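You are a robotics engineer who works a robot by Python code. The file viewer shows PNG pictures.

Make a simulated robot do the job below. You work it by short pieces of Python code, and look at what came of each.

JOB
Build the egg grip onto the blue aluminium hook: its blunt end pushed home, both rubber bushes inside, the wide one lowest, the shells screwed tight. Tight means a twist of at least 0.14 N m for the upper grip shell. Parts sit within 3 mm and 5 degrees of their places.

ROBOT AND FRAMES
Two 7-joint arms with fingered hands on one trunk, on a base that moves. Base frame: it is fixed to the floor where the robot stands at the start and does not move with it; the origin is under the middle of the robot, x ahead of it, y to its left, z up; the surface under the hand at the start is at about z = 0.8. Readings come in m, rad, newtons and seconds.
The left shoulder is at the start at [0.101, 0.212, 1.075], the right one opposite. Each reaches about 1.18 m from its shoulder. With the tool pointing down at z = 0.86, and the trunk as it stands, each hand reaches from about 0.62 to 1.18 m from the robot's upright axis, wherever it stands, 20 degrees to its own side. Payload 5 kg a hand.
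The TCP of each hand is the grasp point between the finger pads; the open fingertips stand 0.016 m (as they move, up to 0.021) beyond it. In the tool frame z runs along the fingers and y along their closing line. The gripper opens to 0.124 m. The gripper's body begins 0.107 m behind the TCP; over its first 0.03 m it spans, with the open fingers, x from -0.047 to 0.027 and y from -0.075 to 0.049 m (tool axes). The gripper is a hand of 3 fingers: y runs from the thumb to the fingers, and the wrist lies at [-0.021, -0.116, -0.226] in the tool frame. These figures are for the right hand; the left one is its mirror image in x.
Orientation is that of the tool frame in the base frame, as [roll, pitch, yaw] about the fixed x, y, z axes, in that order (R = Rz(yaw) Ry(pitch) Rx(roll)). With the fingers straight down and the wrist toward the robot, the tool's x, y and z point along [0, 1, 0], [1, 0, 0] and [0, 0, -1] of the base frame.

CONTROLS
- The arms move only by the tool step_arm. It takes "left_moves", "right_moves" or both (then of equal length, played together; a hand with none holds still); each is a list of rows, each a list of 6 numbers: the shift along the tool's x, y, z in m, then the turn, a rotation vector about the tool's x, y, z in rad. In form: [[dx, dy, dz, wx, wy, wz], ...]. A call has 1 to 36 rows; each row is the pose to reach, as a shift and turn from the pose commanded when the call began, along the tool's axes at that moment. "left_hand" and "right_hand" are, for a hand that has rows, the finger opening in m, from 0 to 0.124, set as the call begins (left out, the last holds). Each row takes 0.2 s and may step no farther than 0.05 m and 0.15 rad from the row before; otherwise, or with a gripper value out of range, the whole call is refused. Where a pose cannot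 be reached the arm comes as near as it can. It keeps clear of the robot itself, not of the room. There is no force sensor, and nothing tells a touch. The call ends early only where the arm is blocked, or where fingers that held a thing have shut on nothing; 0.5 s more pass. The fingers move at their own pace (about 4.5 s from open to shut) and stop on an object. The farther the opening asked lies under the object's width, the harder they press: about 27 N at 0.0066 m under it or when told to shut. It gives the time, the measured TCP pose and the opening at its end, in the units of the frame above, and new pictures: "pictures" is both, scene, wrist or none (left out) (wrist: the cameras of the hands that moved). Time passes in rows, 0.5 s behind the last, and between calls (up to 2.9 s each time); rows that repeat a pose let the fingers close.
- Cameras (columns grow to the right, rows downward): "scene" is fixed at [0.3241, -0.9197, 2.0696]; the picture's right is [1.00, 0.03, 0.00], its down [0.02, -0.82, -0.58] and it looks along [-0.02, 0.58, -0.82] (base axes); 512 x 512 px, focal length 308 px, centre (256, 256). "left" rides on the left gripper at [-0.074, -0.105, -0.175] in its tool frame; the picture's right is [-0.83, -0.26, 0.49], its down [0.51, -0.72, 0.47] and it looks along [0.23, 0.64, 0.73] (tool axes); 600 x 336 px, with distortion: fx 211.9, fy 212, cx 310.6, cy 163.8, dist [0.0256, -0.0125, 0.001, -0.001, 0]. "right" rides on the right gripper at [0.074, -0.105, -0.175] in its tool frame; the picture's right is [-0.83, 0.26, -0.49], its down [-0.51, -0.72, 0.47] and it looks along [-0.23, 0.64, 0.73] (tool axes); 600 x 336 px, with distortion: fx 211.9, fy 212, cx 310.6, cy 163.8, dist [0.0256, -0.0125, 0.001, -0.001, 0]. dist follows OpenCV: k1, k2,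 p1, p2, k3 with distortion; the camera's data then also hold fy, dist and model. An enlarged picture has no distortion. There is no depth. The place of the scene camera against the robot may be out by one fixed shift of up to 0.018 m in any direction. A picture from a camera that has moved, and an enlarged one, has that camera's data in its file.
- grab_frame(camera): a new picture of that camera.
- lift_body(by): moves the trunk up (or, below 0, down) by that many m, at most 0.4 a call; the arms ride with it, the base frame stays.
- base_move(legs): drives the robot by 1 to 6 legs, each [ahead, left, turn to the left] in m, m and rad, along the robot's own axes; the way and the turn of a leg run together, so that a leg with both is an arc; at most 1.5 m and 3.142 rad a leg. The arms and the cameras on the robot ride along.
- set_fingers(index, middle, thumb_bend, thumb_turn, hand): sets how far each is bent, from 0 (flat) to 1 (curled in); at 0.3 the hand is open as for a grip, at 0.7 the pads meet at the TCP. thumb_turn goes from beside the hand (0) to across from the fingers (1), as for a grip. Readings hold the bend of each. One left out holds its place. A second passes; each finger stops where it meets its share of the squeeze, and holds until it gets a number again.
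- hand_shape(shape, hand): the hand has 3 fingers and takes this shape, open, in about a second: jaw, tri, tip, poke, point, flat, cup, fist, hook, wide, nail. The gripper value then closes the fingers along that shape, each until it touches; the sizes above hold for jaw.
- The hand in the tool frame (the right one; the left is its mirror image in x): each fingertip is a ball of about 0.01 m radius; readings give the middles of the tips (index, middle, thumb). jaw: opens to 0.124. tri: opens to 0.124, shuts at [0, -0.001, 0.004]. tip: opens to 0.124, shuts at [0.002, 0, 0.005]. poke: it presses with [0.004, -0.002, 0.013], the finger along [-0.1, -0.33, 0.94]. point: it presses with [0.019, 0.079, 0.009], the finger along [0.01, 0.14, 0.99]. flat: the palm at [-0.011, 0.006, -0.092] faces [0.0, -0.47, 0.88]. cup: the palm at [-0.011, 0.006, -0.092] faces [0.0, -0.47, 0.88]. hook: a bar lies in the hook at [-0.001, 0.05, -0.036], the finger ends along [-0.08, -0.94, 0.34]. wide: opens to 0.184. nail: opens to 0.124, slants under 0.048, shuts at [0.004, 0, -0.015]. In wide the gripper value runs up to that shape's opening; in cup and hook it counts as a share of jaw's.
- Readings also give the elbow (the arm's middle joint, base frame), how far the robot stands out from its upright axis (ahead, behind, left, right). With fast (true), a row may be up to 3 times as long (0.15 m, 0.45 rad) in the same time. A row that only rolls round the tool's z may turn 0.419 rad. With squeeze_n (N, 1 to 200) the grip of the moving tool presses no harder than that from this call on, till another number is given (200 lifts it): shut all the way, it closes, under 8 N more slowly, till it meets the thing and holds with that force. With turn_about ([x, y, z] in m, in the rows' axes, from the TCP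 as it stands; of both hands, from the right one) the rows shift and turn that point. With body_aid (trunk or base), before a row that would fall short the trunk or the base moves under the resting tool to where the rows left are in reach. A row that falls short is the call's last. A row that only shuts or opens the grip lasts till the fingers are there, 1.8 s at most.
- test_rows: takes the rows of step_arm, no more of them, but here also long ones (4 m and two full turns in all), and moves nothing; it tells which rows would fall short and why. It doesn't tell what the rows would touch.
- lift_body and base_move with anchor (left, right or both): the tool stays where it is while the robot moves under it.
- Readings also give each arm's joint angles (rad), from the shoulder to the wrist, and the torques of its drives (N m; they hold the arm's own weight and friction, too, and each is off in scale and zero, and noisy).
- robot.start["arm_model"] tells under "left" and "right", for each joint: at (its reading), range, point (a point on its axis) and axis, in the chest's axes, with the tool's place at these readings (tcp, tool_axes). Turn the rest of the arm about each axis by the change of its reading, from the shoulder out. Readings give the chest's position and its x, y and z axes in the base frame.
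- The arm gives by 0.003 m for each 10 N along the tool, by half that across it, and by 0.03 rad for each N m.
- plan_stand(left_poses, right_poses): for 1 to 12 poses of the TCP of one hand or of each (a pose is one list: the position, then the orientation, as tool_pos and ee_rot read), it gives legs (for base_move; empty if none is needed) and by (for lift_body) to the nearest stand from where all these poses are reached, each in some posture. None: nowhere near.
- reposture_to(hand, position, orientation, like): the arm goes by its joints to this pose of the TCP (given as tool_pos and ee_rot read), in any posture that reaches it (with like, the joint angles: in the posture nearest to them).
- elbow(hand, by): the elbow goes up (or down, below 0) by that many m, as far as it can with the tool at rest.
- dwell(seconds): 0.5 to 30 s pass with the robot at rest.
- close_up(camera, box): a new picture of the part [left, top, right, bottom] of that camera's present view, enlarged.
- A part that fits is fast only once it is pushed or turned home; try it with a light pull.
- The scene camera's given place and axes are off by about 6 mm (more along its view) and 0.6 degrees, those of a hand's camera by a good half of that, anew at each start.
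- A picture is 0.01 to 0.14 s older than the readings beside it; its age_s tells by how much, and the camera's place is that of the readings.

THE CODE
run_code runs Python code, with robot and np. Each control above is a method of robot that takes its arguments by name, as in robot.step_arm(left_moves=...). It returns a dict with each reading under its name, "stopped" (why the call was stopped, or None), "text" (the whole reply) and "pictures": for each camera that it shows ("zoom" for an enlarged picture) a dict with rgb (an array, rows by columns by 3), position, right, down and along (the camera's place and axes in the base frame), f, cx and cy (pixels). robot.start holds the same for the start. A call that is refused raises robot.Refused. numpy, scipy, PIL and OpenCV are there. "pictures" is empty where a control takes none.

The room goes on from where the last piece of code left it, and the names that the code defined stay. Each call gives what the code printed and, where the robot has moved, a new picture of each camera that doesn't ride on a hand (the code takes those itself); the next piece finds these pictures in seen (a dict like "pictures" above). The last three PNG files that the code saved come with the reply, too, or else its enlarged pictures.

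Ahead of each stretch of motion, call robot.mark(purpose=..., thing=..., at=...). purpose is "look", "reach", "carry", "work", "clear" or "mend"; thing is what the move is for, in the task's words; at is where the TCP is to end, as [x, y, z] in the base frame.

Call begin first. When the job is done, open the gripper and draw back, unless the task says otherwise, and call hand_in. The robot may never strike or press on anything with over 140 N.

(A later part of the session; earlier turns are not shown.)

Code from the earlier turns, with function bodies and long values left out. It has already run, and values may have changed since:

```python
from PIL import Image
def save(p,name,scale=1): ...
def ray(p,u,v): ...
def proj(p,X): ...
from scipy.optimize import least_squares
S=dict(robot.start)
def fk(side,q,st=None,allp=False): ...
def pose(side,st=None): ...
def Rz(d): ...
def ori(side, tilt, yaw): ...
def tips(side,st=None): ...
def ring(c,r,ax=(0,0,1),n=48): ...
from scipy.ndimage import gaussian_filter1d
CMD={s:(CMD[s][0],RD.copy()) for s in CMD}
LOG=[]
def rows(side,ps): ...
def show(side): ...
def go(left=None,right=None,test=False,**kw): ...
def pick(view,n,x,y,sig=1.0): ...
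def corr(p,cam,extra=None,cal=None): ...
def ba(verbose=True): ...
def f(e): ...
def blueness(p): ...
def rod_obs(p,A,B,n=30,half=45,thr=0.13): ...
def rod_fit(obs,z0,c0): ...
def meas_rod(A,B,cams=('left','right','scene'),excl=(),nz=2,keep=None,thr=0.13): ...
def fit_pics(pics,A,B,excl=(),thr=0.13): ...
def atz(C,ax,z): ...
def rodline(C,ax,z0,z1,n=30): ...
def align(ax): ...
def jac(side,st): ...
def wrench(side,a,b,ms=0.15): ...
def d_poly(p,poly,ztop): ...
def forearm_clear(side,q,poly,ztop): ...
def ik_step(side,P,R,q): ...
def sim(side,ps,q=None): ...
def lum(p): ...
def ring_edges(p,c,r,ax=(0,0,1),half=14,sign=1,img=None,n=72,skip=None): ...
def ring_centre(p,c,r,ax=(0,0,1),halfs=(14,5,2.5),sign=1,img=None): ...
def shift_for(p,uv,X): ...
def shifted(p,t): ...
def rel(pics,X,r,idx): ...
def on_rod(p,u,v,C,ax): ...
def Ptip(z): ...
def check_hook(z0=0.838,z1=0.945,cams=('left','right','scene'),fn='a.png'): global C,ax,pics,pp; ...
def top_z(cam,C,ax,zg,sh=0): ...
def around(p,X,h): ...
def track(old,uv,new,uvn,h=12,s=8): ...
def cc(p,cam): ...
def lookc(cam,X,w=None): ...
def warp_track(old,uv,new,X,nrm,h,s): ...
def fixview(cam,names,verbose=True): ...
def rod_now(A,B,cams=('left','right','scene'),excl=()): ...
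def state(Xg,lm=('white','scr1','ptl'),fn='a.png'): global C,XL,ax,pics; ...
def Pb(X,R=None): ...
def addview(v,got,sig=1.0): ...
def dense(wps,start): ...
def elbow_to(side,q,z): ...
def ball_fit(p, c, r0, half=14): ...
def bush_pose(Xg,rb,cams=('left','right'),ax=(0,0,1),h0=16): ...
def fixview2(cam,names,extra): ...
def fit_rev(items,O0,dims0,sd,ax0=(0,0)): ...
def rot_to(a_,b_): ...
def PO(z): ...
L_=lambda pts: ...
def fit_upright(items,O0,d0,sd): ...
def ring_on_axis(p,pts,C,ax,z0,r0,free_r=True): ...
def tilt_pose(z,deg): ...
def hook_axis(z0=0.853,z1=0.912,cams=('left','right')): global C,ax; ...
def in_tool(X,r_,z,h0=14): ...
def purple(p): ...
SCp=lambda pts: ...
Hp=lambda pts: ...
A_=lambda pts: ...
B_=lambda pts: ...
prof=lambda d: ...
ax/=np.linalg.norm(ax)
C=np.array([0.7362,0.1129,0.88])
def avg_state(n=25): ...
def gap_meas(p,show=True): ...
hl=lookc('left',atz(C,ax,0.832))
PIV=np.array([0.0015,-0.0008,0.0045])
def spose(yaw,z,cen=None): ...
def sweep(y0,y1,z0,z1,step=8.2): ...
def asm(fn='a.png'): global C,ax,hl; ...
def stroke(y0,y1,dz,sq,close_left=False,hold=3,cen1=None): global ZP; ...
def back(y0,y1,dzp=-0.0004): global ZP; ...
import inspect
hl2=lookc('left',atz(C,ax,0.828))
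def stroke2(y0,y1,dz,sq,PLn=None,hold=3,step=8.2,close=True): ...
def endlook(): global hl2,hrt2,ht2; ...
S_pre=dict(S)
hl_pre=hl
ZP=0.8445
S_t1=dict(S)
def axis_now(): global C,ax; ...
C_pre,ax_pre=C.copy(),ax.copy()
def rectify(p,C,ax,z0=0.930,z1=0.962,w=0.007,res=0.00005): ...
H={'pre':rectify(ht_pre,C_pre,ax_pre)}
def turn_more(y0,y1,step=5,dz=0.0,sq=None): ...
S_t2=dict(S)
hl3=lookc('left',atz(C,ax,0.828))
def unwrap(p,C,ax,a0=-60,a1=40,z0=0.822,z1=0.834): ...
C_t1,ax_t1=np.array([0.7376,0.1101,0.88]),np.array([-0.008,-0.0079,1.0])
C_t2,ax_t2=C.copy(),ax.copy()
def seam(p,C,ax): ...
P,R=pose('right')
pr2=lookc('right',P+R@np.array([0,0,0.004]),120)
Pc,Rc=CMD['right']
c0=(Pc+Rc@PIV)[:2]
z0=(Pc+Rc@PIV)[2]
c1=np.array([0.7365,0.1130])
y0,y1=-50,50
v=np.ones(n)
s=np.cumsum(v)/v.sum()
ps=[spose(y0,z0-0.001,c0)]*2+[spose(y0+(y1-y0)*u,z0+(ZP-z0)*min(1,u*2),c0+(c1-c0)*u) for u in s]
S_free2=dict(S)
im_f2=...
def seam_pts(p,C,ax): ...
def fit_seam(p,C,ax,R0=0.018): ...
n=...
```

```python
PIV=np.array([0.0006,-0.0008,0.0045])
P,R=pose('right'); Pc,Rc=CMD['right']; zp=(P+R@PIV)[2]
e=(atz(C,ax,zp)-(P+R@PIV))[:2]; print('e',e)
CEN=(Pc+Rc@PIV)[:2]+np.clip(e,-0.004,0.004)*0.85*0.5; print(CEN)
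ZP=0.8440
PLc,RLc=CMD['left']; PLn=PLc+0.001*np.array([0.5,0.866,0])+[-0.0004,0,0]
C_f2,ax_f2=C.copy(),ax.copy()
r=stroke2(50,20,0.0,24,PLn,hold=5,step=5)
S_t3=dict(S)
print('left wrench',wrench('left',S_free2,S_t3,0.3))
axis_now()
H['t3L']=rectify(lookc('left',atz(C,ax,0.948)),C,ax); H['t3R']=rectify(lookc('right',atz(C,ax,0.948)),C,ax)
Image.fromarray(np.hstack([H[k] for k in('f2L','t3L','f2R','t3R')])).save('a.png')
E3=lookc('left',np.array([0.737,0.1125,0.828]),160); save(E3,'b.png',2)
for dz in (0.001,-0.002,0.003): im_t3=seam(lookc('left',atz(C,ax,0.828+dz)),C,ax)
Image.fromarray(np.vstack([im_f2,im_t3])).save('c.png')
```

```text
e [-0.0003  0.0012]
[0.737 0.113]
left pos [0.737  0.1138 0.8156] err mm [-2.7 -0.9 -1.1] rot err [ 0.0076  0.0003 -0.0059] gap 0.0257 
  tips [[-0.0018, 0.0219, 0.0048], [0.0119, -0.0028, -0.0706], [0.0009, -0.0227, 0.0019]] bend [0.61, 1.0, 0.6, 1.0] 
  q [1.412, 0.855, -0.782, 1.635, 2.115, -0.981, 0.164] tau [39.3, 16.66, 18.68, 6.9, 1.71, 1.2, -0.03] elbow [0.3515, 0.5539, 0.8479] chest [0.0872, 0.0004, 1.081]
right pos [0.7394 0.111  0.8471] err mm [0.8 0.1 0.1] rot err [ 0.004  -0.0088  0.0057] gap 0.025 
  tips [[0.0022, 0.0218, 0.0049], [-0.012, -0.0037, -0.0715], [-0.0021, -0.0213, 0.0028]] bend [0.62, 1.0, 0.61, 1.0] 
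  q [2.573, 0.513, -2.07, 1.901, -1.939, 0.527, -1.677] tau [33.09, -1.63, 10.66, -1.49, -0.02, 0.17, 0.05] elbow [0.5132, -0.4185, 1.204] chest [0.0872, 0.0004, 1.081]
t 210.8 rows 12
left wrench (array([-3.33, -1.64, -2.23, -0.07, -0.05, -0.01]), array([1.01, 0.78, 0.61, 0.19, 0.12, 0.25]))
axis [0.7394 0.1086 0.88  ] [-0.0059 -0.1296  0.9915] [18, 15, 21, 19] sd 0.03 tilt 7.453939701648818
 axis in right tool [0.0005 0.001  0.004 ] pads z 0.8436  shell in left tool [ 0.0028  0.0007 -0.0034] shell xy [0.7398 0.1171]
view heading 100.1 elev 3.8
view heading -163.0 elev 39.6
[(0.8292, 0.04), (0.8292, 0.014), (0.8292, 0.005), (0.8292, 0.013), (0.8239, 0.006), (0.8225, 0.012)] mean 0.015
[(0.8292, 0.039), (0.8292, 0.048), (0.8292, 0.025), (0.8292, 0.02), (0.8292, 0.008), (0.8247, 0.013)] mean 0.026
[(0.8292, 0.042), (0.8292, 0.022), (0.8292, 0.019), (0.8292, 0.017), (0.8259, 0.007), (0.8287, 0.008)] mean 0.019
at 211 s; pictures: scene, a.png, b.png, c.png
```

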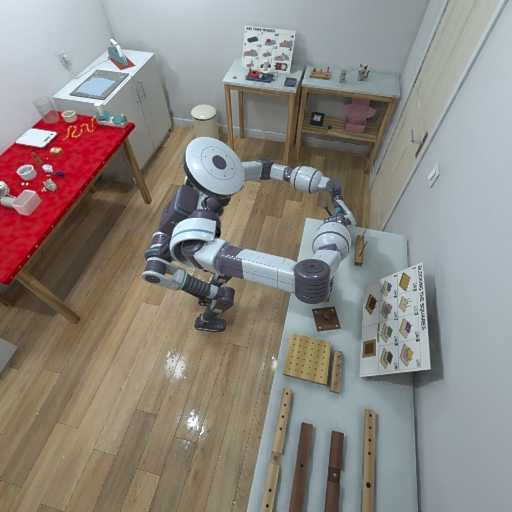

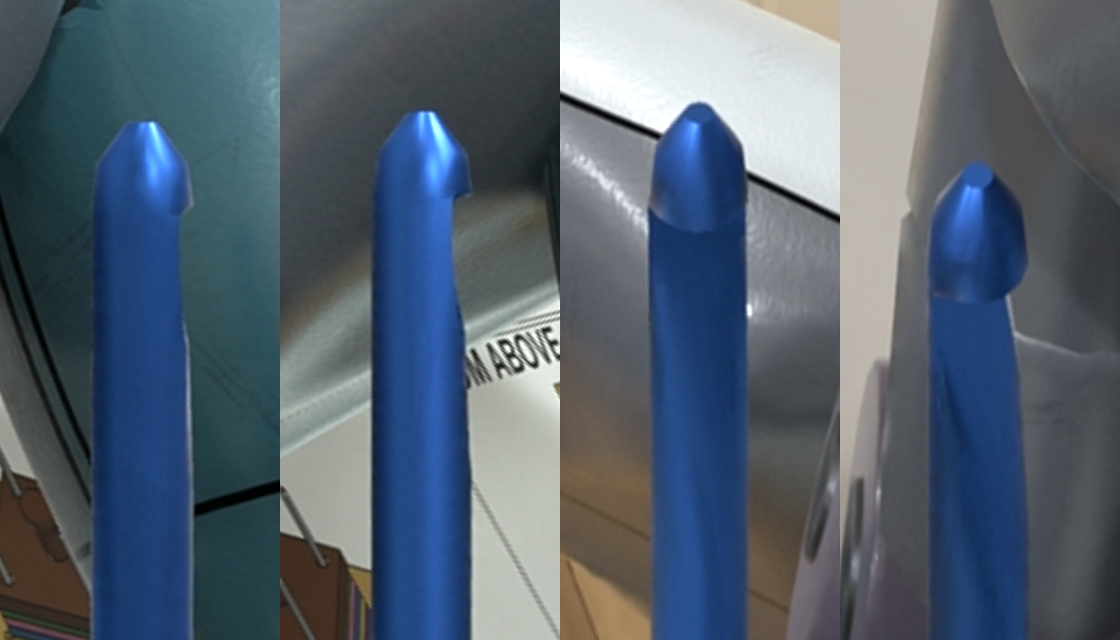

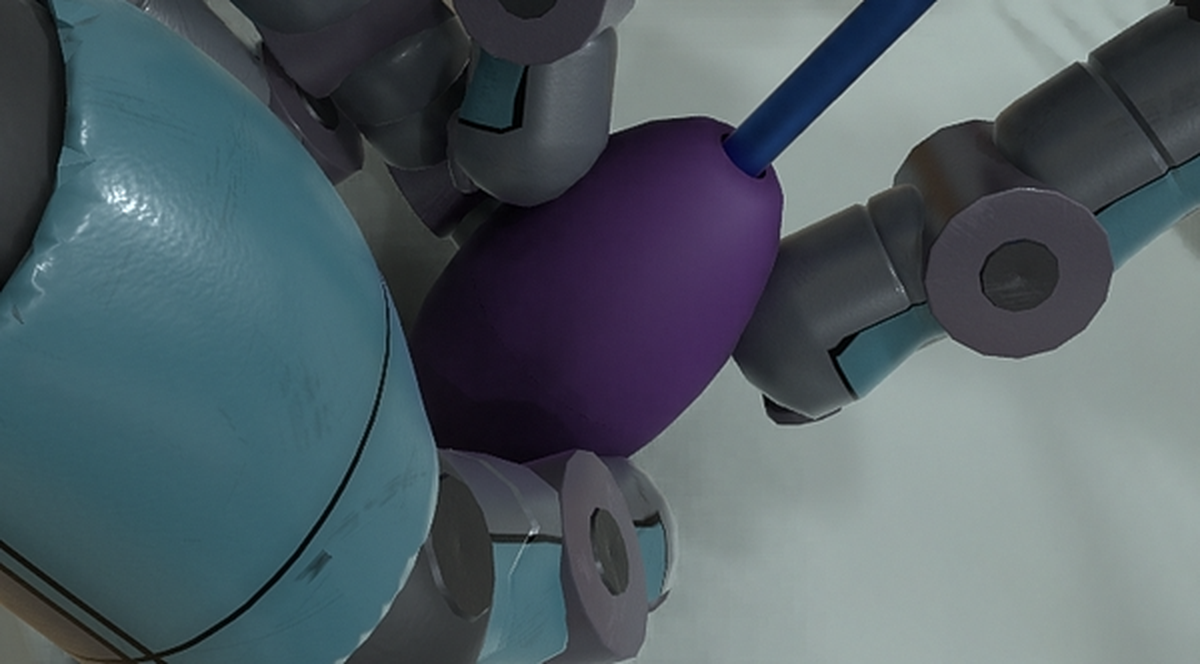

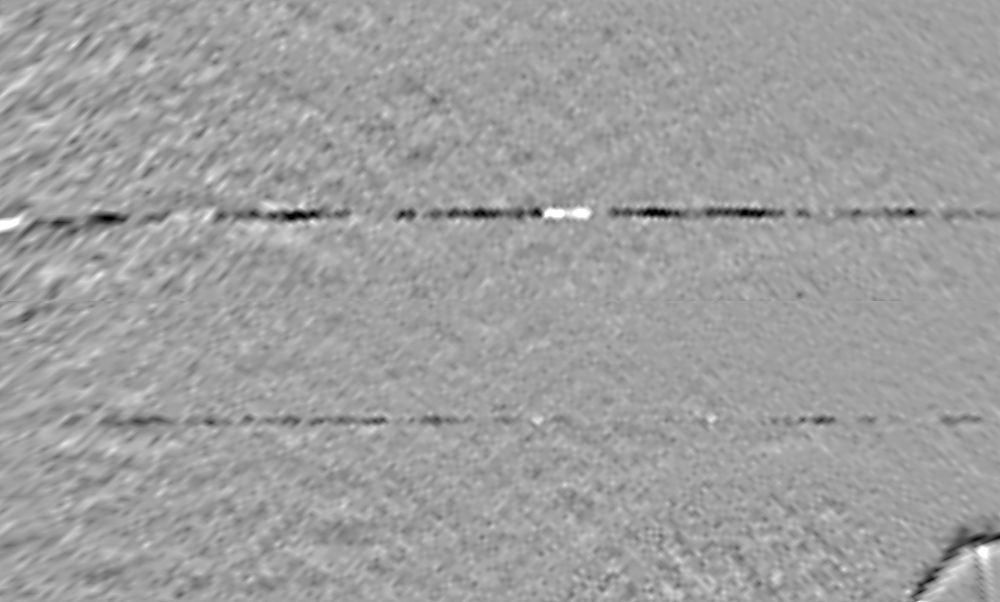

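```python
from scipy.spatial.transform import Rotation as Rot
for i,s in enumerate(LOG):
    R=Rot.from_euler('xyz',s['right_ee_rot']).as_matrix()
    print(i,s['clock'],s['left_shape'],s['left_finger_gap'],'L',s['left_joint torques'],'|',s['right_shape'],s['right_finger_gap'],'yaw',round(np.degrees(np.arctan2(R[1,1],R[0,1]))),'tilt',round(np.degrees(np.arccos(-R[2,2]))),s['right_joint torques'][3:])
```

```text
0447 yaw 0 tilt 25 [1.35, -0.62, -0.87, 0.1]
7 19.4 jaw 0.0002 L [42.06, 8.89, 15.94, 9.78, 0.9, 0.45, -0.2] | jaw 0.0447 yaw 0 tilt 25 [1.56, -0.57, -0.93, 0.12]
8 23.2 jaw 0.0002 L [51.35, 6.64, 12.45, 11.6, 1.48, 0.13, -0.19] | jaw 0.0447 yaw 0 tilt 25 [1.06, -0.56, -0.89, 0.05]
9 24.9 jaw 0.0002 L [50.99, 5.82, 12.14, 11.88, 1.49, -0.16, -0.23] | jaw 0.0447 yaw 0 tilt 25 [0.83, -0.51, -0.92, 0.13]
10 26.1 jaw 0.0002 L [44.13, 6.38, 8.65, 9.85, 0.11, -0.4, -0.55] | jaw 0.0447 yaw 0 tilt 25 [1.5, -0.59, -0.81, 0.02]
11 27.4 jaw 0.0002 L [39.58, 6.62, 6.05, 7.82, -0.94, -0.73, -0.83] | jaw 0.0447 yaw 0 tilt 25 [0.35, -0.62, -0.87, 0.09]
12 28.8 jaw 0.0002 L [51.4, 6.29, 11.95, 12.24, 1.53, -0.08, -0.19] | jaw 0.0447 yaw 0 tilt 25 [0.67, -0.65, -1.02, 0.17]
13 33.2 jaw 0.0002 L [33.44, 16.83, 14.5, 8.85, 0.99, -0.13, -0.36] | jaw 0.0447 yaw 0 tilt 25 [0.6, -0.64, -0.86, 0.14]
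14 38.1 jaw 0.0594 L [38.41, 16.47, 16.4, 8.06, 1.53, 0.36, -0.18] | jaw 0.0447 yaw 0 tilt 25 [0.62, -0.65, -0.85, 0.09]
15 39.0 tip 0.117 L [38.3, 15.72, 16.25, 7.86, 1.68, 0.28, -0.17] | jaw 0.0447 yaw 0 tilt 25 [1.26, -0.66, -0.81, 0.11]
16 46.1 tip 0.1177 L [39.26, 15.87, 16.44, 8.4, 1.54, 0.33, -0.15] | jaw 0.0444 yaw 0 tilt 25 [-2.74, -0.58, -0.61, 0.23]
17 47.1 tip 0.1177 L [38.32, 15.83, 16.32, 8.1, 1.63, 0.34, -0.15] | tip 0.1144 yaw 0 tilt 25 [-2.23, -0.69, -0.64, -0.03]
18 49.5 tip 0.0506 L [37.67, 15.73, 16.38, 8.44, 1.63, 0.34, -0.17] | tip 0.0367 yaw 0 tilt 25 [0.22, -0.8, -0.32, 0.18]
19 50.9 tip 0.0306 L [36.71, 15.51, 16.73, 8.01, 1.59, 0.36, -0.19] | tip 0.0367 yaw 0 tilt 25 [1.6, -0.94, -0.28, 0.01]
20 52.2 tip 0.0307 L [37.14, 15.43, 16.35, 8.79, 1.64, 0.35, -0.12] | tip 0.0209 yaw 0 tilt 25 [0.29, -0.92, -0.28, 0.16]
21 55.3 tip 0.0307 L [37.19, 15.75, 16.46, 8.91, 1.58, 0.37, -0.15] | tip 0.0197 yaw 10 tilt 25 [-2.04, -0.53, -0.95, 0.09]
22 57.4 tip 0.0307 L [37.08, 15.4, 16.64, 8.75, 1.72, 0.36, -0.18] | tip 0.0197 yaw 10 tilt 25 [-1.02, -0.5, -0.86, 0.11]
23 59.9 tip 0.0307 L [36.63, 15.21, 16.7, 8.57, 1.64, 0.33, -0.18] | tip 0.0197 yaw 10 tilt 25 [0.17, -0.62, -0.83, 0.24]
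24 62.0 tip 0.0307 L [37.31, 15.68, 16.36, 8.69, 1.59, 0.38, -0.14] | tip 0.0292 yaw 10 tilt 25 [-0.66, -0.48, -0.8, 0.13]
25 67.3 tip 0.0307 L [37.36, 15.0, 16.71, 8.34, 1.73, 0.27, -0.17] | tip 0.0242 yaw -12 tilt 23 [1.67, -0.02, -1.2, 0.19]
26 68.6 tip 0.0307 L [36.86, 15.18, 16.54, 8.45, 1.67, 0.39, -0.12] | tip 0.0244 yaw -12 tilt 23 [0.9, 0.26, -0.56, -0.09]
27 70.1 tip 0.0319 L [37.31, 15.91, 16.57, 8.75, 1.61, 0.39, -0.16] | tip 0.0078 yaw -12 tilt 23 [0.89, -0.18, -0.88, 0.08]
28 71.4 tip 0.0294 L [37.41, 15.56, 16.78, 8.53, 1.64, 0.36, -0.17] | tip 0.0001 yaw -12 tilt 23 [0.26, 0.11, -1.22, 0.15]
29 72.8 tip 0.0294 L [37.68, 16.19, 16.74, 8.61, 1.58, 0.32, -0.12] | tip 0.0001 yaw -12 tilt 21 [0.01, 0.13, -1.04, 0.03]
30 73.8 tip 0.0294 L [37.39, 15.97, 16.49, 8.57, 1.65, 0.4, -0.19] | nail 0.1142 yaw -12 tilt 21 [1.03, 0.05, -1.04, 0.03]
31 78.7 tip 0.032 L [36.89, 15.22, 16.84, 8.75, 1.65, 0.37, -0.18] | nail 0.0275 yaw -12 tilt 21 [1.23, -0.03, -1.15, 0.12]
32 80.3 tip 0.0328 L [36.86, 15.65, 16.6, 8.93, 1.61, 0.4, -0.16] | nail 0.0275 yaw 8 tilt 0 [0.36, 0.05, -0.79, 0.11]
33 81.4 tip 0.0328 L [36.71, 15.43, 16.59, 8.49, 1.69, 0.35, -0.19] | nail 0.0276 yaw 8 tilt 0 [0.62, -0.08, -0.73, 0.08]
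34 83.4 tip 0.0328 L [37.22, 15.83, 16.56, 8.74, 1.63, 0.35, -0.16] | nail 0.0111 yaw 8 tilt 0 [0.22, 0.21, -0.78, 0.06]
35 84.4 tip 0.0328 L [37.29, 15.81, 16.65, 8.72, 1.54, 0.34, -0.14] | nail 0.0105 yaw 8 tilt 0 [0.24, -0.02, -0.9, 0.1]
36 89.5 tip 0.0287 L [36.92, 15.82, 17.18, 9.03, 1.57, 0.45, -0.16] | nail 0.0099 yaw 10 tilt 0 [-2.55, -0.82, -0.41, 0.14]
37 91.4 tip 0.0287 L [37.61, 15.89, 16.64, 8.56, 1.64, 0.34, -0.14] | nail 0.0098 yaw 10 tilt 3 [-2.6, -0.67, -0.41, 0.24]
38 93.5 tip 0.0313 L [37.93, 15.01, 16.68, 8.83, 1.81, 0.28, -0.12] | nail 0.0102 yaw 10 tilt 25 [-0.04, -0.42, -0.81, 0.04]
39 95.5 tip 0.0309 L [37.17, 15.01, 16.26, 9.28, 1.86, -0.02, -0.15] | nail 0.0114 yaw 10 tilt 25 [-0.39, -0.23, 0.01, -0.22]
40 99.1 tip 0.0309 L [37.07, 15.78, 16.4, 8.81, 1.73, 0.34, -0.24] | nail 0.0403 yaw -45 tilt 25 [-0.5, -1.02, 0.07, 0.06]
41 100.0 tip 0.0309 L [36.97, 15.62, 16.65, 8.42, 1.59, 0.3, -0.17] | tip 0.1179 yaw -45 tilt 25 [0.02, -0.95, 0.0, 0.05]
42 102.7 tip 0.0429 L [36.9, 15.4, 16.34, 8.32, 1.59, 0.27, -0.21] | tip 0.0462 yaw -60 tilt 25 [-0.45, -1.1, 0.28, 0.06]
43 104.2 tip 0.0429 L [36.5, 15.73, 16.16, 8.27, 1.64, 0.27, -0.2] | tip 0.0462 yaw -60 tilt 25 [0.24, -0.93, 0.3, -0.09]
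44 105.5 tip 0.0429 L [36.84, 15.52, 16.56, 8.69, 1.57, 0.34, -0.16] | tip 0.0293 yaw -60 tilt 25 [0.66, -0.94, 0.61, 0.07]
45 106.5 tip 0.0429 L [37.05, 15.89, 16.53, 8.61, 1.53, 0.31, -0.15] | tip 0.0286 yaw -60 tilt 25 [-0.44, -1.0, 0.41, 0.09]
46 111.2 tip 0.0275 L [37.39, 15.78, 16.31, 9.39, 1.57, 0.34, -0.13] | tip 0.028 yaw 50 tilt 25 [-0.03, 0.7, -1.15, 0.16]
47 113.5 tip 0.0275 L [37.48, 15.98, 16.25, 8.62, 1.63, 0.34, -0.18] | tip 0.028 yaw 50 tilt 24 [0.5, 0.51, -1.09, 0.1]
48 116.2 tip 0.0282 L [38.0, 15.28, 17.23, 8.69, 1.91, 0.3, -0.11] | tip 0.0282 yaw 50 tilt 24 [1.09, 0.45, -0.82, 0.03]
49 120.6 tip 0.0267 L [40.53, 15.74, 18.95, 10.31, 2.8, 0.49, 0.06] | tip 0.028 yaw -65 tilt 25 [-0.82, -0.32, 0.45, 0.07]
50 125.2 tip 0.0398 L [36.74, 15.95, 16.47, 8.52, 1.55, 0.41, -0.2] | tip 0.0433 yaw 52 tilt 25 [-0.32, 0.65, -1.02, 0.11]
51 129.4 tip 0.0281 L [38.02, 15.64, 17.55, 9.19, 1.98, 0.36, -0.06] | tip 0.0275 yaw -65 tilt 25 [-0.9, -0.61, 0.7, 0.1]
52 133.4 tip 0.0297 L [36.59, 15.28, 16.81, 8.44, 1.74, 0.26, -0.17] | tip 0.0418 yaw 50 tilt 25 [-0.83, 0.63, -1.06, 0.04]
53 138.5 tip 0.0248 L [37.71, 15.73, 17.44, 9.28, 1.96, 0.47, -0.08] | tip 0.0271 yaw -65 tilt 25 [-1.53, -0.45, 0.55, 0.04]
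54 143.5 tip 0.0248 L [36.83, 15.16, 16.46, 8.73, 1.74, 0.36, -0.18] | tip 0.0408 yaw 50 tilt 25 [-1.2, 0.68, -0.93, 0.13]
55 147.8 tip 0.0302 L [37.96, 16.06, 17.71, 9.3, 2.14, 0.1, -0.09] | tip 0.0275 yaw -65 tilt 25 [-2.56, -0.64, 1.0, 0.22]
56 153.0 tip 0.0288 L [36.82, 15.66, 16.66, 8.79, 1.64, 0.38, -0.17] | tip 0.042 yaw 50 tilt 25 [-0.59, 0.66, -0.98, 0.01]
57 157.2 tip 0.0283 L [37.45, 15.08, 17.29, 9.16, 1.95, 0.44, -0.09] | tip 0.0265 yaw -65 tilt 25 [-2.18, -0.61, 0.67, 0.06]
58 161.2 tip 0.0285 L [36.83, 15.25, 16.9, 8.33, 1.65, 0.36, -0.15] | tip 0.0436 yaw 50 tilt 25 [-1.06, 0.62, -1.06, 0.12]
59 165.4 tip 0.027 L [36.89, 16.17, 16.89, 8.34, 1.61, 0.29, -0.19] | tip 0.0289 yaw -65 tilt 25 [-1.41, -0.65, 0.68, 0.09]
60 169.5 tip 0.027 L [36.41, 15.29, 16.98, 8.29, 1.73, 0.27, -0.17] | tip 0.0416 yaw 50 tilt 25 [-0.29, 0.65, -1.06, 0.13]
61 174.5 tip 0.0267 L [37.71, 16.64, 17.19, 9.09, 1.75, -0.05, -0.11] | tip 0.0322 yaw -65 tilt 25 [-2.64, -0.74, 1.07, 0.15]
62 178.5 tip 0.0273 L [36.95, 15.12, 17.09, 8.47, 1.74, 0.31, -0.2] | tip 0.0408 yaw 50 tilt 25 [-1.02, 0.66, -0.91, 0.18]
63 182.8 tip 0.028 L [38.6, 16.56, 17.18, 9.24, 1.9, 0.35, -0.06] | tip 0.027 yaw -65 tilt 25 [-1.94, -0.82, 0.64, 0.13]
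64 183.6 tip 0.0326 L [36.69, 15.83, 17.05, 9.05, 1.72, 0.27, -0.23] | tip 0.027 yaw -65 tilt 25 [-1.07, -0.65, 0.46, 0.14]
65 188.8 tip 0.0402 L [36.31, 15.23, 16.34, 8.18, 1.62, 0.25, -0.23] | tip 0.042 yaw 50 tilt 25 [0.38, 0.6, -1.07, 0.18]
66 193.0 tip 0.0292 L [37.91, 15.64, 16.59, 8.81, 1.85, 0.06, -0.14] | tip 0.0263 yaw -65 tilt 25 [-3.12, -0.6, 0.8, 0.17]
67 198.3 tip 0.031 L [36.92, 15.43, 16.54, 8.7, 1.65, 0.39, -0.07] | tip 0.0433 yaw 50 tilt 25 [-0.02, 0.41, -1.13, 0.05]
68 201.8 tip 0.0286 L [37.69, 15.36, 17.48, 8.89, 2.06, 0.49, -0.05] | tip 0.0264 yaw -25 tilt 25 [-1.31, -0.7, 0.21, 0.05]
69 203.3 tip 0.028 L [39.74, 14.96, 18.84, 9.67, 2.44, 0.81, 0.12] | tip 0.0255 yaw -50 tilt 25 [-1.68, -0.2, 0.5, 0.04]
70 207.9 tip 0.0398 L [36.66, 15.31, 16.87, 8.18, 1.63, 0.32, -0.19] | tip 0.0425 yaw 50 tilt 25 [-0.83, 0.67, -1.0, 0.06]
71 210.8 tip 0.0257 L [39.3, 16.66, 18.68, 6.9, 1.71, 1.2, -0.03] | tip 0.025 yaw 20 tilt 25 [-1.49, -0.02, 0.17, 0.05]
at 211 s; pictures: none, as the robot has not moved
```

```python
def grav_feats(side,s,j):
    # torque on joint j from masses fixed in the links beyond it (linear in the unknown mass moments)
    P,R,pts,axs=fk(side,s[side+'_joint angles'],s,True); a=axs[j]; g=np.array([0,0,9.81]); f=[1.0]
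    for k in range(3): f.append(a@np.cross(R[:,k],g)*0.1)
    f.append(a@np.cross(P-pts[j],g))
    for k in range(j,6):
        f.append(a@np.cross(pts[k+1]-pts[j],g))
        f.append(a@np.cross(axs[k+1],g)*0.02); f.append(a@np.cross(np.cross(axs[k],axs[k+1]),g)*0.02)
    return np.array(f)
loaded=[10,11,26,39,44,48,49,51,53,55,57,59,61,63,64,66,68,69,71,27,33,34,20]
MOD={}
def fit_models():
    for side in('left','right'):
        idx=[i for i in range(72) if i not in loaded and (side=='right' or i>=18)]
        for j in range(7):
            A=np.array([grav_feats(side,LOG[i],j) for i in idx]); y=np.array([LOG[i][side+'_joint torques'][j] for i in idx])
            if side=='left': A=A*0; A[:,0]=1
            lam=np.eye(A.shape[1])*0.02; lam[0,0]=1e-4
            w=np.linalg.lstsq(np.r_[A,lam],np.r_[y,np.zeros(A.shape[1])],rcond=None)[0]; MOD[side,j]=(w,np.std(y-A@w)*1.1)
        print(side,[round(MOD[side,j][1],3) for j in range(7)])
fit_models()
def twist(s,sides=('left','right')):
    X0=np.array([0.7375,0.1125,0.83]); A=[];y=[]
    for side in sides:
        P,R,pts,axs=fk(side,s[side+'_joint angles'],s,True); off=P-np.array(s[side+'_tool_pos'])
        for j in range(7):
            f=grav_feats(side,s,j)
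            if side=='left': f=f*0; f[0]=1
            w,sd=MOD[side,j]; d=s[side+'_joint torques'][j]-f@w; sd=np.hypot(sd,0.05*abs(d))
            row=np.r_[np.cross(axs[j],X0+off-pts[j]),axs[j]]*(1 if side=='right' else -1)
            A.append(row/sd); y.append(d/sd)
    A=np.array(A); y=np.array(y); A=np.r_[A,np.c_[np.zeros((2,3)),np.eye(2)/0.04,np.zeros((2,1))]]; y=np.r_[y,0,0]
    x=np.linalg.lstsq(A,y,rcond=None)[0]; return np.round(x,3),round(float(np.sqrt(np.linalg.inv(A.T@A)[5,5])),3),round(float(np.sum((A@x-y)**2)),1)
for i in (49,51,53,55,57,59,61,63,66,68,69,71):
    print(i,'both',*twist(LOG[i]),' L',twist(LOG[i],('left',))[0][5],twist(LOG[i],('left',))[1],' R',twist(LOG[i],('right',))[0][5],twist(LOG[i],('right',))[1])
```

```text
left [np.float64(0.426), np.float64(0.341), np.float64(0.26), np.float64(0.301), np.float64(0.074), np.float64(0.053), np.float64(0.036)]
right [np.float64(0.484), np.float64(0.722), np.float64(0.452), np.float64(0.431), np.float64(0.082), np.float64(0.068), np.float64(0.074)]
49 both [ 1.192 -0.584 -4.947  0.002 -0.021 -0.052] 0.069 14.4  L -0.147 0.185  R -0.08 0.102
51 both [ 0.223 -0.62  -1.684 -0.008 -0.035  0.015] 0.07 18.6  L -0.151 0.18  R 0.011 0.101
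53 both [-0.278 -0.242 -1.498 -0.003 -0.017  0.041] 0.07 18.5  L -0.202 0.181  R 0.038 0.101
55 both [ 1.69  -1.761 -2.271 -0.004 -0.016 -0.057] 0.07 12.7  L -0.112 0.182  R -0.123 0.101
57 both [ 0.249 -0.22  -1.326 -0.012 -0.009 -0.05 ] 0.07 10.4  L -0.086 0.181  R 0.039 0.101
59 both [-0.497 -0.827 -0.112  0.012 -0.013  0.143] 0.07 14.4  L 0.0 0.18  R 0.057 0.101
61 both [ 1.196 -1.917 -0.909 -0.018 -0.043  0.042] 0.071 22.2  L -0.224 0.182  R -0.016 0.1
63 both [ 0.553 -0.526 -1.34  -0.004 -0.036 -0.041] 0.07 27.3  L -0.29 0.179  R 0.048 0.1
66 both [ 0.921 -0.95  -1.008 -0.013 -0.013  0.04 ] 0.07 19.7  L 0.041 0.175  R -0.121 0.101
68 both [ 0.15  -0.276 -2.031 -0.007 -0.015 -0.038] 0.061 9.9  L -0.145 0.175  R -0.023 0.093
69 both [ 0.083 -0.131 -4.023 -0.028 -0.018 -0.206] 0.067 16.5  L -0.226 0.182  R -0.134 0.099
71 both [-2.123 -2.755 -2.304 -0.037  0.027 -0.235] 0.066 20.7  L 0.106 0.178  R -0.251 0.091
at 211 s; pictures: none, as the robot has not moved
```

```python
P,R=pose('right'); Tp=atz(C,ax,0.956); print('hook top in right tool',R.T@(Tp-P),'axis in tool',R.T@ax)
save(robot.grab_frame(camera='left')['pictures']['left'],'a.png',1.5)
save(robot.grab_frame(camera='right')['pictures']['right'],'b.png',1.5)
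hl4=lookc('left',atz(C,ax,0.828)); print(fit_seam(hl4,C,ax))
a_=lookc('left',Tp,130); b_=lookc('right',Tp,130)
Image.fromarray(np.vstack([a_['rgb'],b_['rgb']]).astype(np.uint8)).resize((900,996)).save('c.png')
print(tips('left'),tips('right'))
```

```text
hook top in right tool [ 0.0358 -0.0037 -0.1035] axis in tool [ 0.3116 -0.041  -0.9493]
(array([0.7394, 0.1162, 0.8301]), np.float64(0.034177038442770195), 14)
[[0.7533 0.0983 0.8151]
 [0.7694 0.1746 0.8351]
 [0.7167 0.1241 0.8141]] [[0.7585 0.1224 0.8438]
 [0.7497 0.0709 0.9068]
 [0.7197 0.1029 0.8435]]
at 211 s; pictures: a.png, b.png, c.png
```

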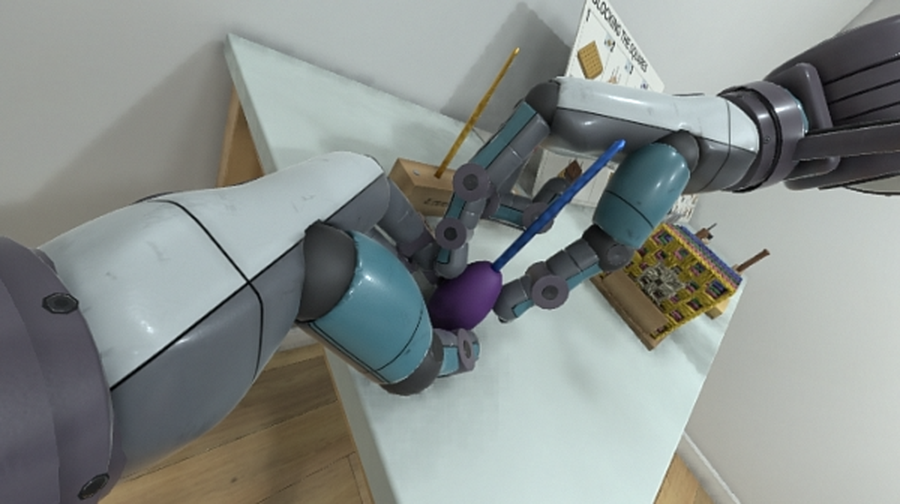

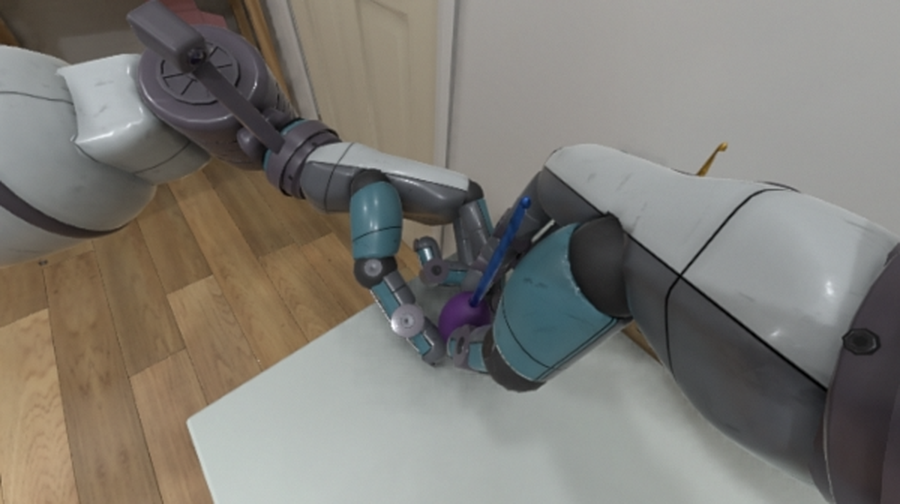

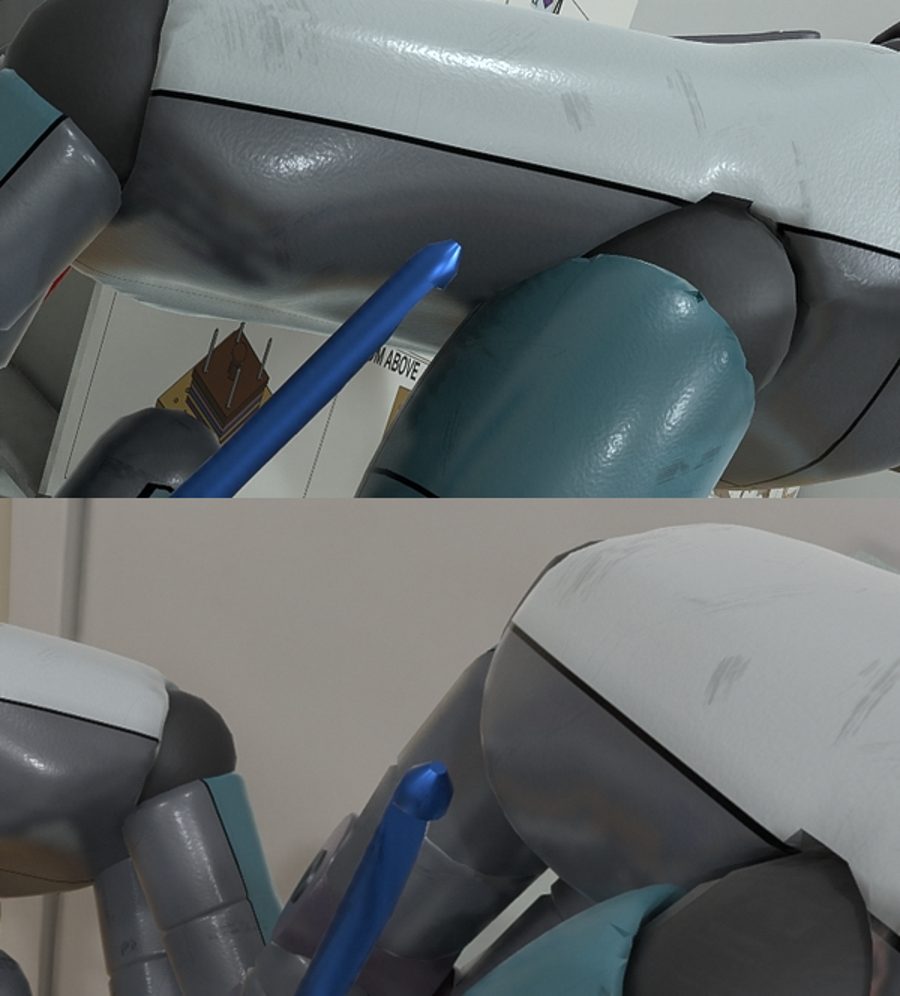

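```python
Pc,Rc=CMD['right']; pv=Pc+Rc@PIV
rv=np.cross(ax,[0,0,1.]); rv=rv/np.linalg.norm(rv)*np.arccos(ax[2])*0.9
ps=[]
for u,w in ((0.0,0.0),(0.25,0.1),(0.6,0.35),(0.9,0.7),(1,1)):
    Rn=Rot.from_rotvec(rv*u).as_matrix()@Rc; ps.append((pv+np.array([-0.001,0,-0.0028])*w-Rn@PIV,Rn))
robot.mark(purpose='mend',thing='egg grip',at=ps[-1][0].tolist())
r=go(right=ps,left=[CMD['left']],left_hand=0.042,right_hand=0.0,squeeze_n=12)
C=np.array([0.739,0.1125,0.88]); ax=np.array([0,0,1.])
axis_now()
hl5=lookc('left',atz(C,ax,0.828)); print(fit_seam(hl5,C,ax))
for dz in (0.001,-0.002,0.003): im_t4=seam(lookc('left',atz(C,ax,0.828+dz)),C,ax)
Image.fromarray(np.vstack([im_f2,im_t3,im_t4])).save('c.png')
print(twist(S))
save(robot.grab_frame(camera='left')['pictures']['left'],'a.png',1.5)
save(lookc('left',np.array([0.737,0.1125,0.828]),160),'b.png',2)
```

```text
left pos [0.7383 0.1156 0.8157] err mm [-1.4  0.9 -1. ] rot err [0.0042 0.0003 0.0027] gap 0.042 
  tips [[-0.0015, 0.0308, 0.0051], [0.0128, -0.0055, -0.0568], [-0.0002, -0.0323, 0.0039]] bend [0.56, 0.93, 0.57, 1.0] 
  q [1.41, 0.857, -0.78, 1.637, 2.114, -0.974, 0.168] tau [37.31, 15.71, 16.61, 8.79, 1.58, 0.34, -0.15] elbow [0.3523, 0.557, 0.8488] chest [0.086, 0.0005, 1.0814]
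right pos [0.7396 0.1112 0.8478] err mm [ 2.  -0.2  3.4] rot err [ 0.0048 -0.0072 -0.004 ] gap 0.0249 
  tips [[0.0016, 0.0201, 0.0045], [-0.012, -0.0037, -0.0715], [0.0023, -0.024, 0.004]] bend [0.62, 1.0, 0.62, 1.0] 
  q [2.58, 0.473, -2.046, 1.881, -1.876, 0.656, -1.74] tau [32.25, -0.8, 11.08, -1.15, 0.02, -0.5, -0.15] elbow [0.519, -0.4014, 1.2134] chest [0.086, 0.0005, 1.0814]
t 213.3 rows 5
axis [0.7366 0.114  0.88  ] [0.0065 0.0046 1.    ] [18, 15, 21, 19] sd 0.03 tilt 0.4562892829600155
 axis in right tool [ 0.0023 -0.002   0.0044] pads z 0.8445  shell in left tool [-0.0001 -0.0009  0.0029] shell xy [0.7362 0.1137]
(array([0.7358, 0.1158, 0.8283]), np.float64(0.12472048798215335), 8)
[(0.825, 0.019), (0.8273, 0.009), (0.827, 0.012), (0.831, 0.011), (0.8268, 0.007), (0.8272, 0.008)] mean 0.011
[(0.8294, 0.014), (0.8254, 0.008), (0.8266, 0.014), (0.8263, 0.008), (0.8321, 0.011), (0.8266, 0.006)] mean 0.01
[(0.8261, 0.016), (0.8281, 0.007), (0.8267, 0.013), (0.8262, 0.009), (0.8261, 0.008), (0.827, 0.009)] mean 0.01
(array([-0.969, -0.855, -0.961, -0.056,  0.004,  0.223]), 0.064, 73.3)
at 213 s; pictures: scene, c.png, a.png, b.png
```

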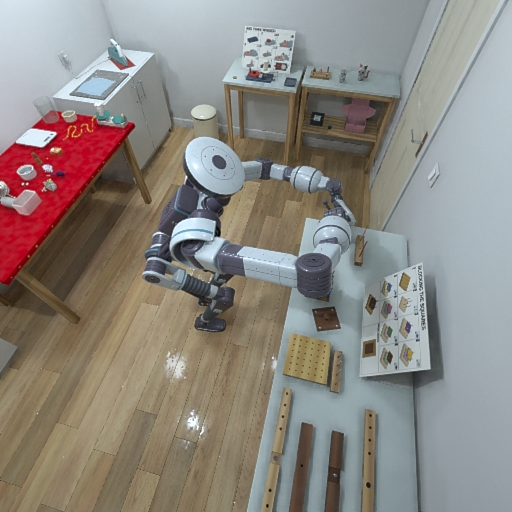

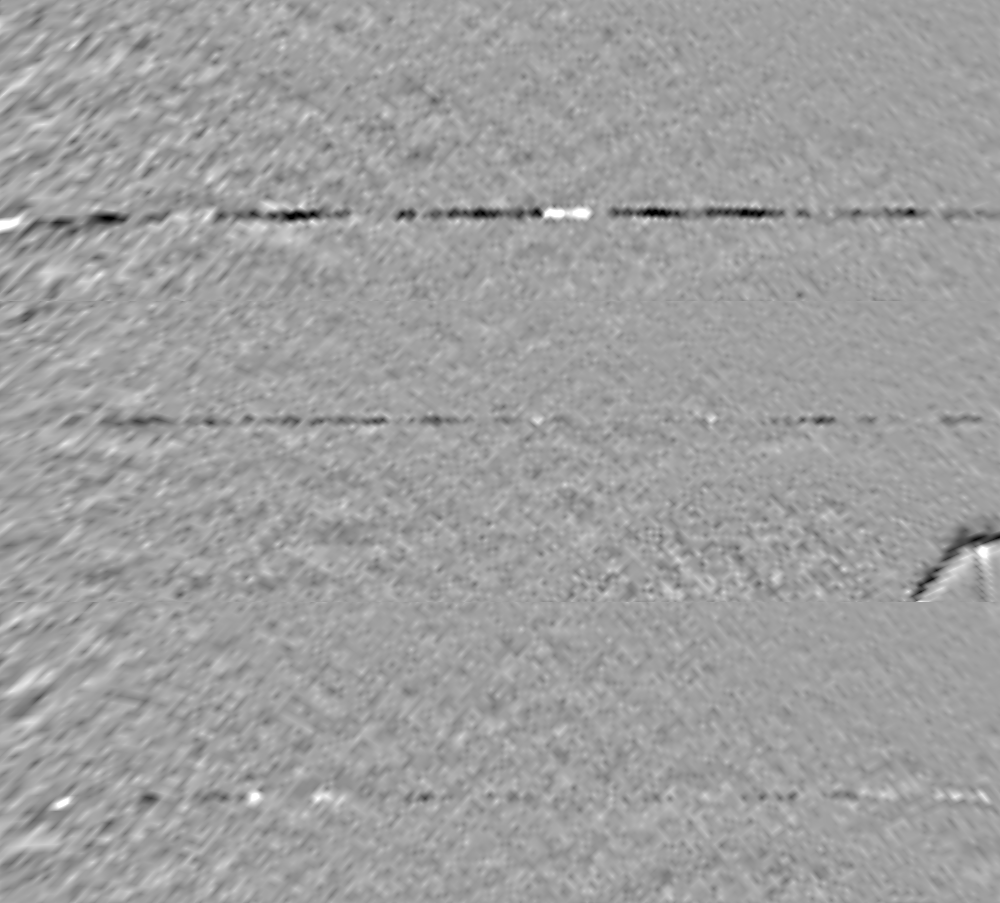

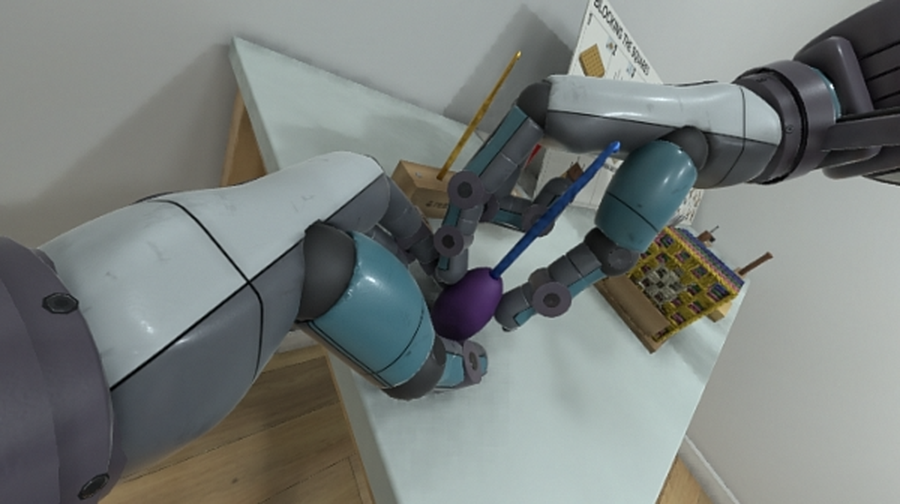

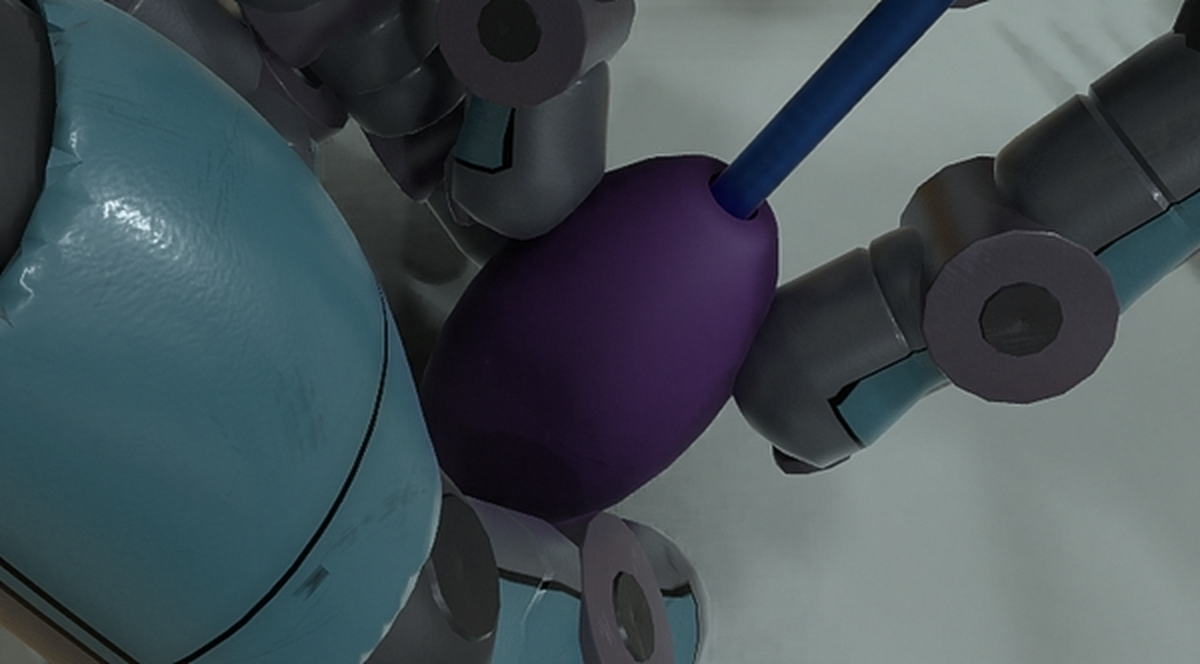

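```python
from scipy.spatial.transform import Slerp
Pc,Rc=CMD['right']; pv=Pc+Rc@PIV; ZP=0.8430
pv1=np.array([0.7355,0.1150,ZP]); R1=ori('right',25,50); sl=Slerp([0,1],Rot.from_matrix([Rc,R1]))
ps=[(Pc,Rc)]*2
for u in (0.125,0.375,0.625,0.875,1.0):
    Rn=sl(u).as_matrix(); ps.append((pv+(pv1-pv)*u-Rn@PIV,Rn))
PLc,RLc=CMD['left']; PLn=PLc+np.array([-0.0003,0.0018,0.003])
pl=[(PLc,RLc)]*2+[(PLc+(PLn-PLc)*u,RLc) for u in (0,0.1,0.4,0.8,1)]
robot.mark(purpose='mend',thing='upper grip shell',at=ps[-1][0].tolist())
r=go(right=ps,left=pl,right_hand=0.040,left_hand=0.042)
CEN=np.array([0.7362,0.1137])
asm()
H['f3L']=rectify(lookc('left',atz(C,ax,0.948)),C,ax); H['f3R']=rectify(lookc('right',atz(C,ax,0.948)),C,ax)
Image.fromarray(np.hstack([H[k] for k in('f2L','t3L','f3L','f2R','f3R')])).save('c.png')
```

```text
left pos [0.7376 0.1167 0.8193] err mm [-1.8  0.2 -0.4] rot err [0.0042 0.0003 0.0027] gap 0.042 
  tips [[-0.0015, 0.0308, 0.0051], [0.0128, -0.0055, -0.0568], [-0.0002, -0.0323, 0.0039]] bend [0.56, 0.93, 0.57, 1.0] 
  q [1.412, 0.86, -0.778, 1.641, 2.115, -0.976, 0.171] tau [36.68, 15.67, 16.7, 8.31, 1.63, 0.32, -0.23] elbow [0.3492, 0.5588, 0.8515] chest [0.0863, 0.0007, 1.0809]
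right pos [0.7387 0.1125 0.8455] err mm [ 0.8 -1.5 -1.3] rot err [-0.0003 -0.0041 -0.0036] gap 0.0399 
  tips [[0.0012, 0.0309, 0.0056], [-0.0134, -0.004, -0.0562], [0.0003, -0.031, 0.004]] bend [0.56, 0.93, 0.58, 1.0] 
  q [2.351, 0.534, -1.813, 1.677, -1.185, 0.66, -2.904] tau [39.06, -1.49, 14.2, 0.27, 0.72, -1.08, 0.22] elbow [0.5267, -0.4249, 1.1193] chest [0.0863, 0.0007, 1.0809]
t 216.2 rows 7
axis [0.7354 0.1127 0.88  ] [ 0.0001 -0.0002  1.    ] [18, 13, 20, 17] sd 0.11
 axis in right tool [ 0.0007 -0.002   0.0048] pads z 0.8415  shell in left tool [-0.0009  0.0001  0.0046] shell xy [0.7354 0.1127]
edges [(0.8182, 0.2), (0.821, 0.2), (0.8215, 0.2), (0.8221, 0.1), (0.8226, 0.2), (0.824, 0.2), (0.8249, 0.3), (0.8257, 0.4), (0.8295, 0.1), (0.8302, 0.1), (0.8313, 0.2), (0.8322, 0.2), (0.8328, 0.2), (0.8338, 0.2), (0.8347, 0.3), (0.8354, 0.2), (0.8373, 0.2), (0.838, 0.1), (0.839, 0.2), (0.84, 0.1), (0.8412, 0.1)]
view heading 100.3 elev 5.1
view heading -126.5 elev 38.5
at 216 s; pictures: scene, a.png, b.png, c.png
```

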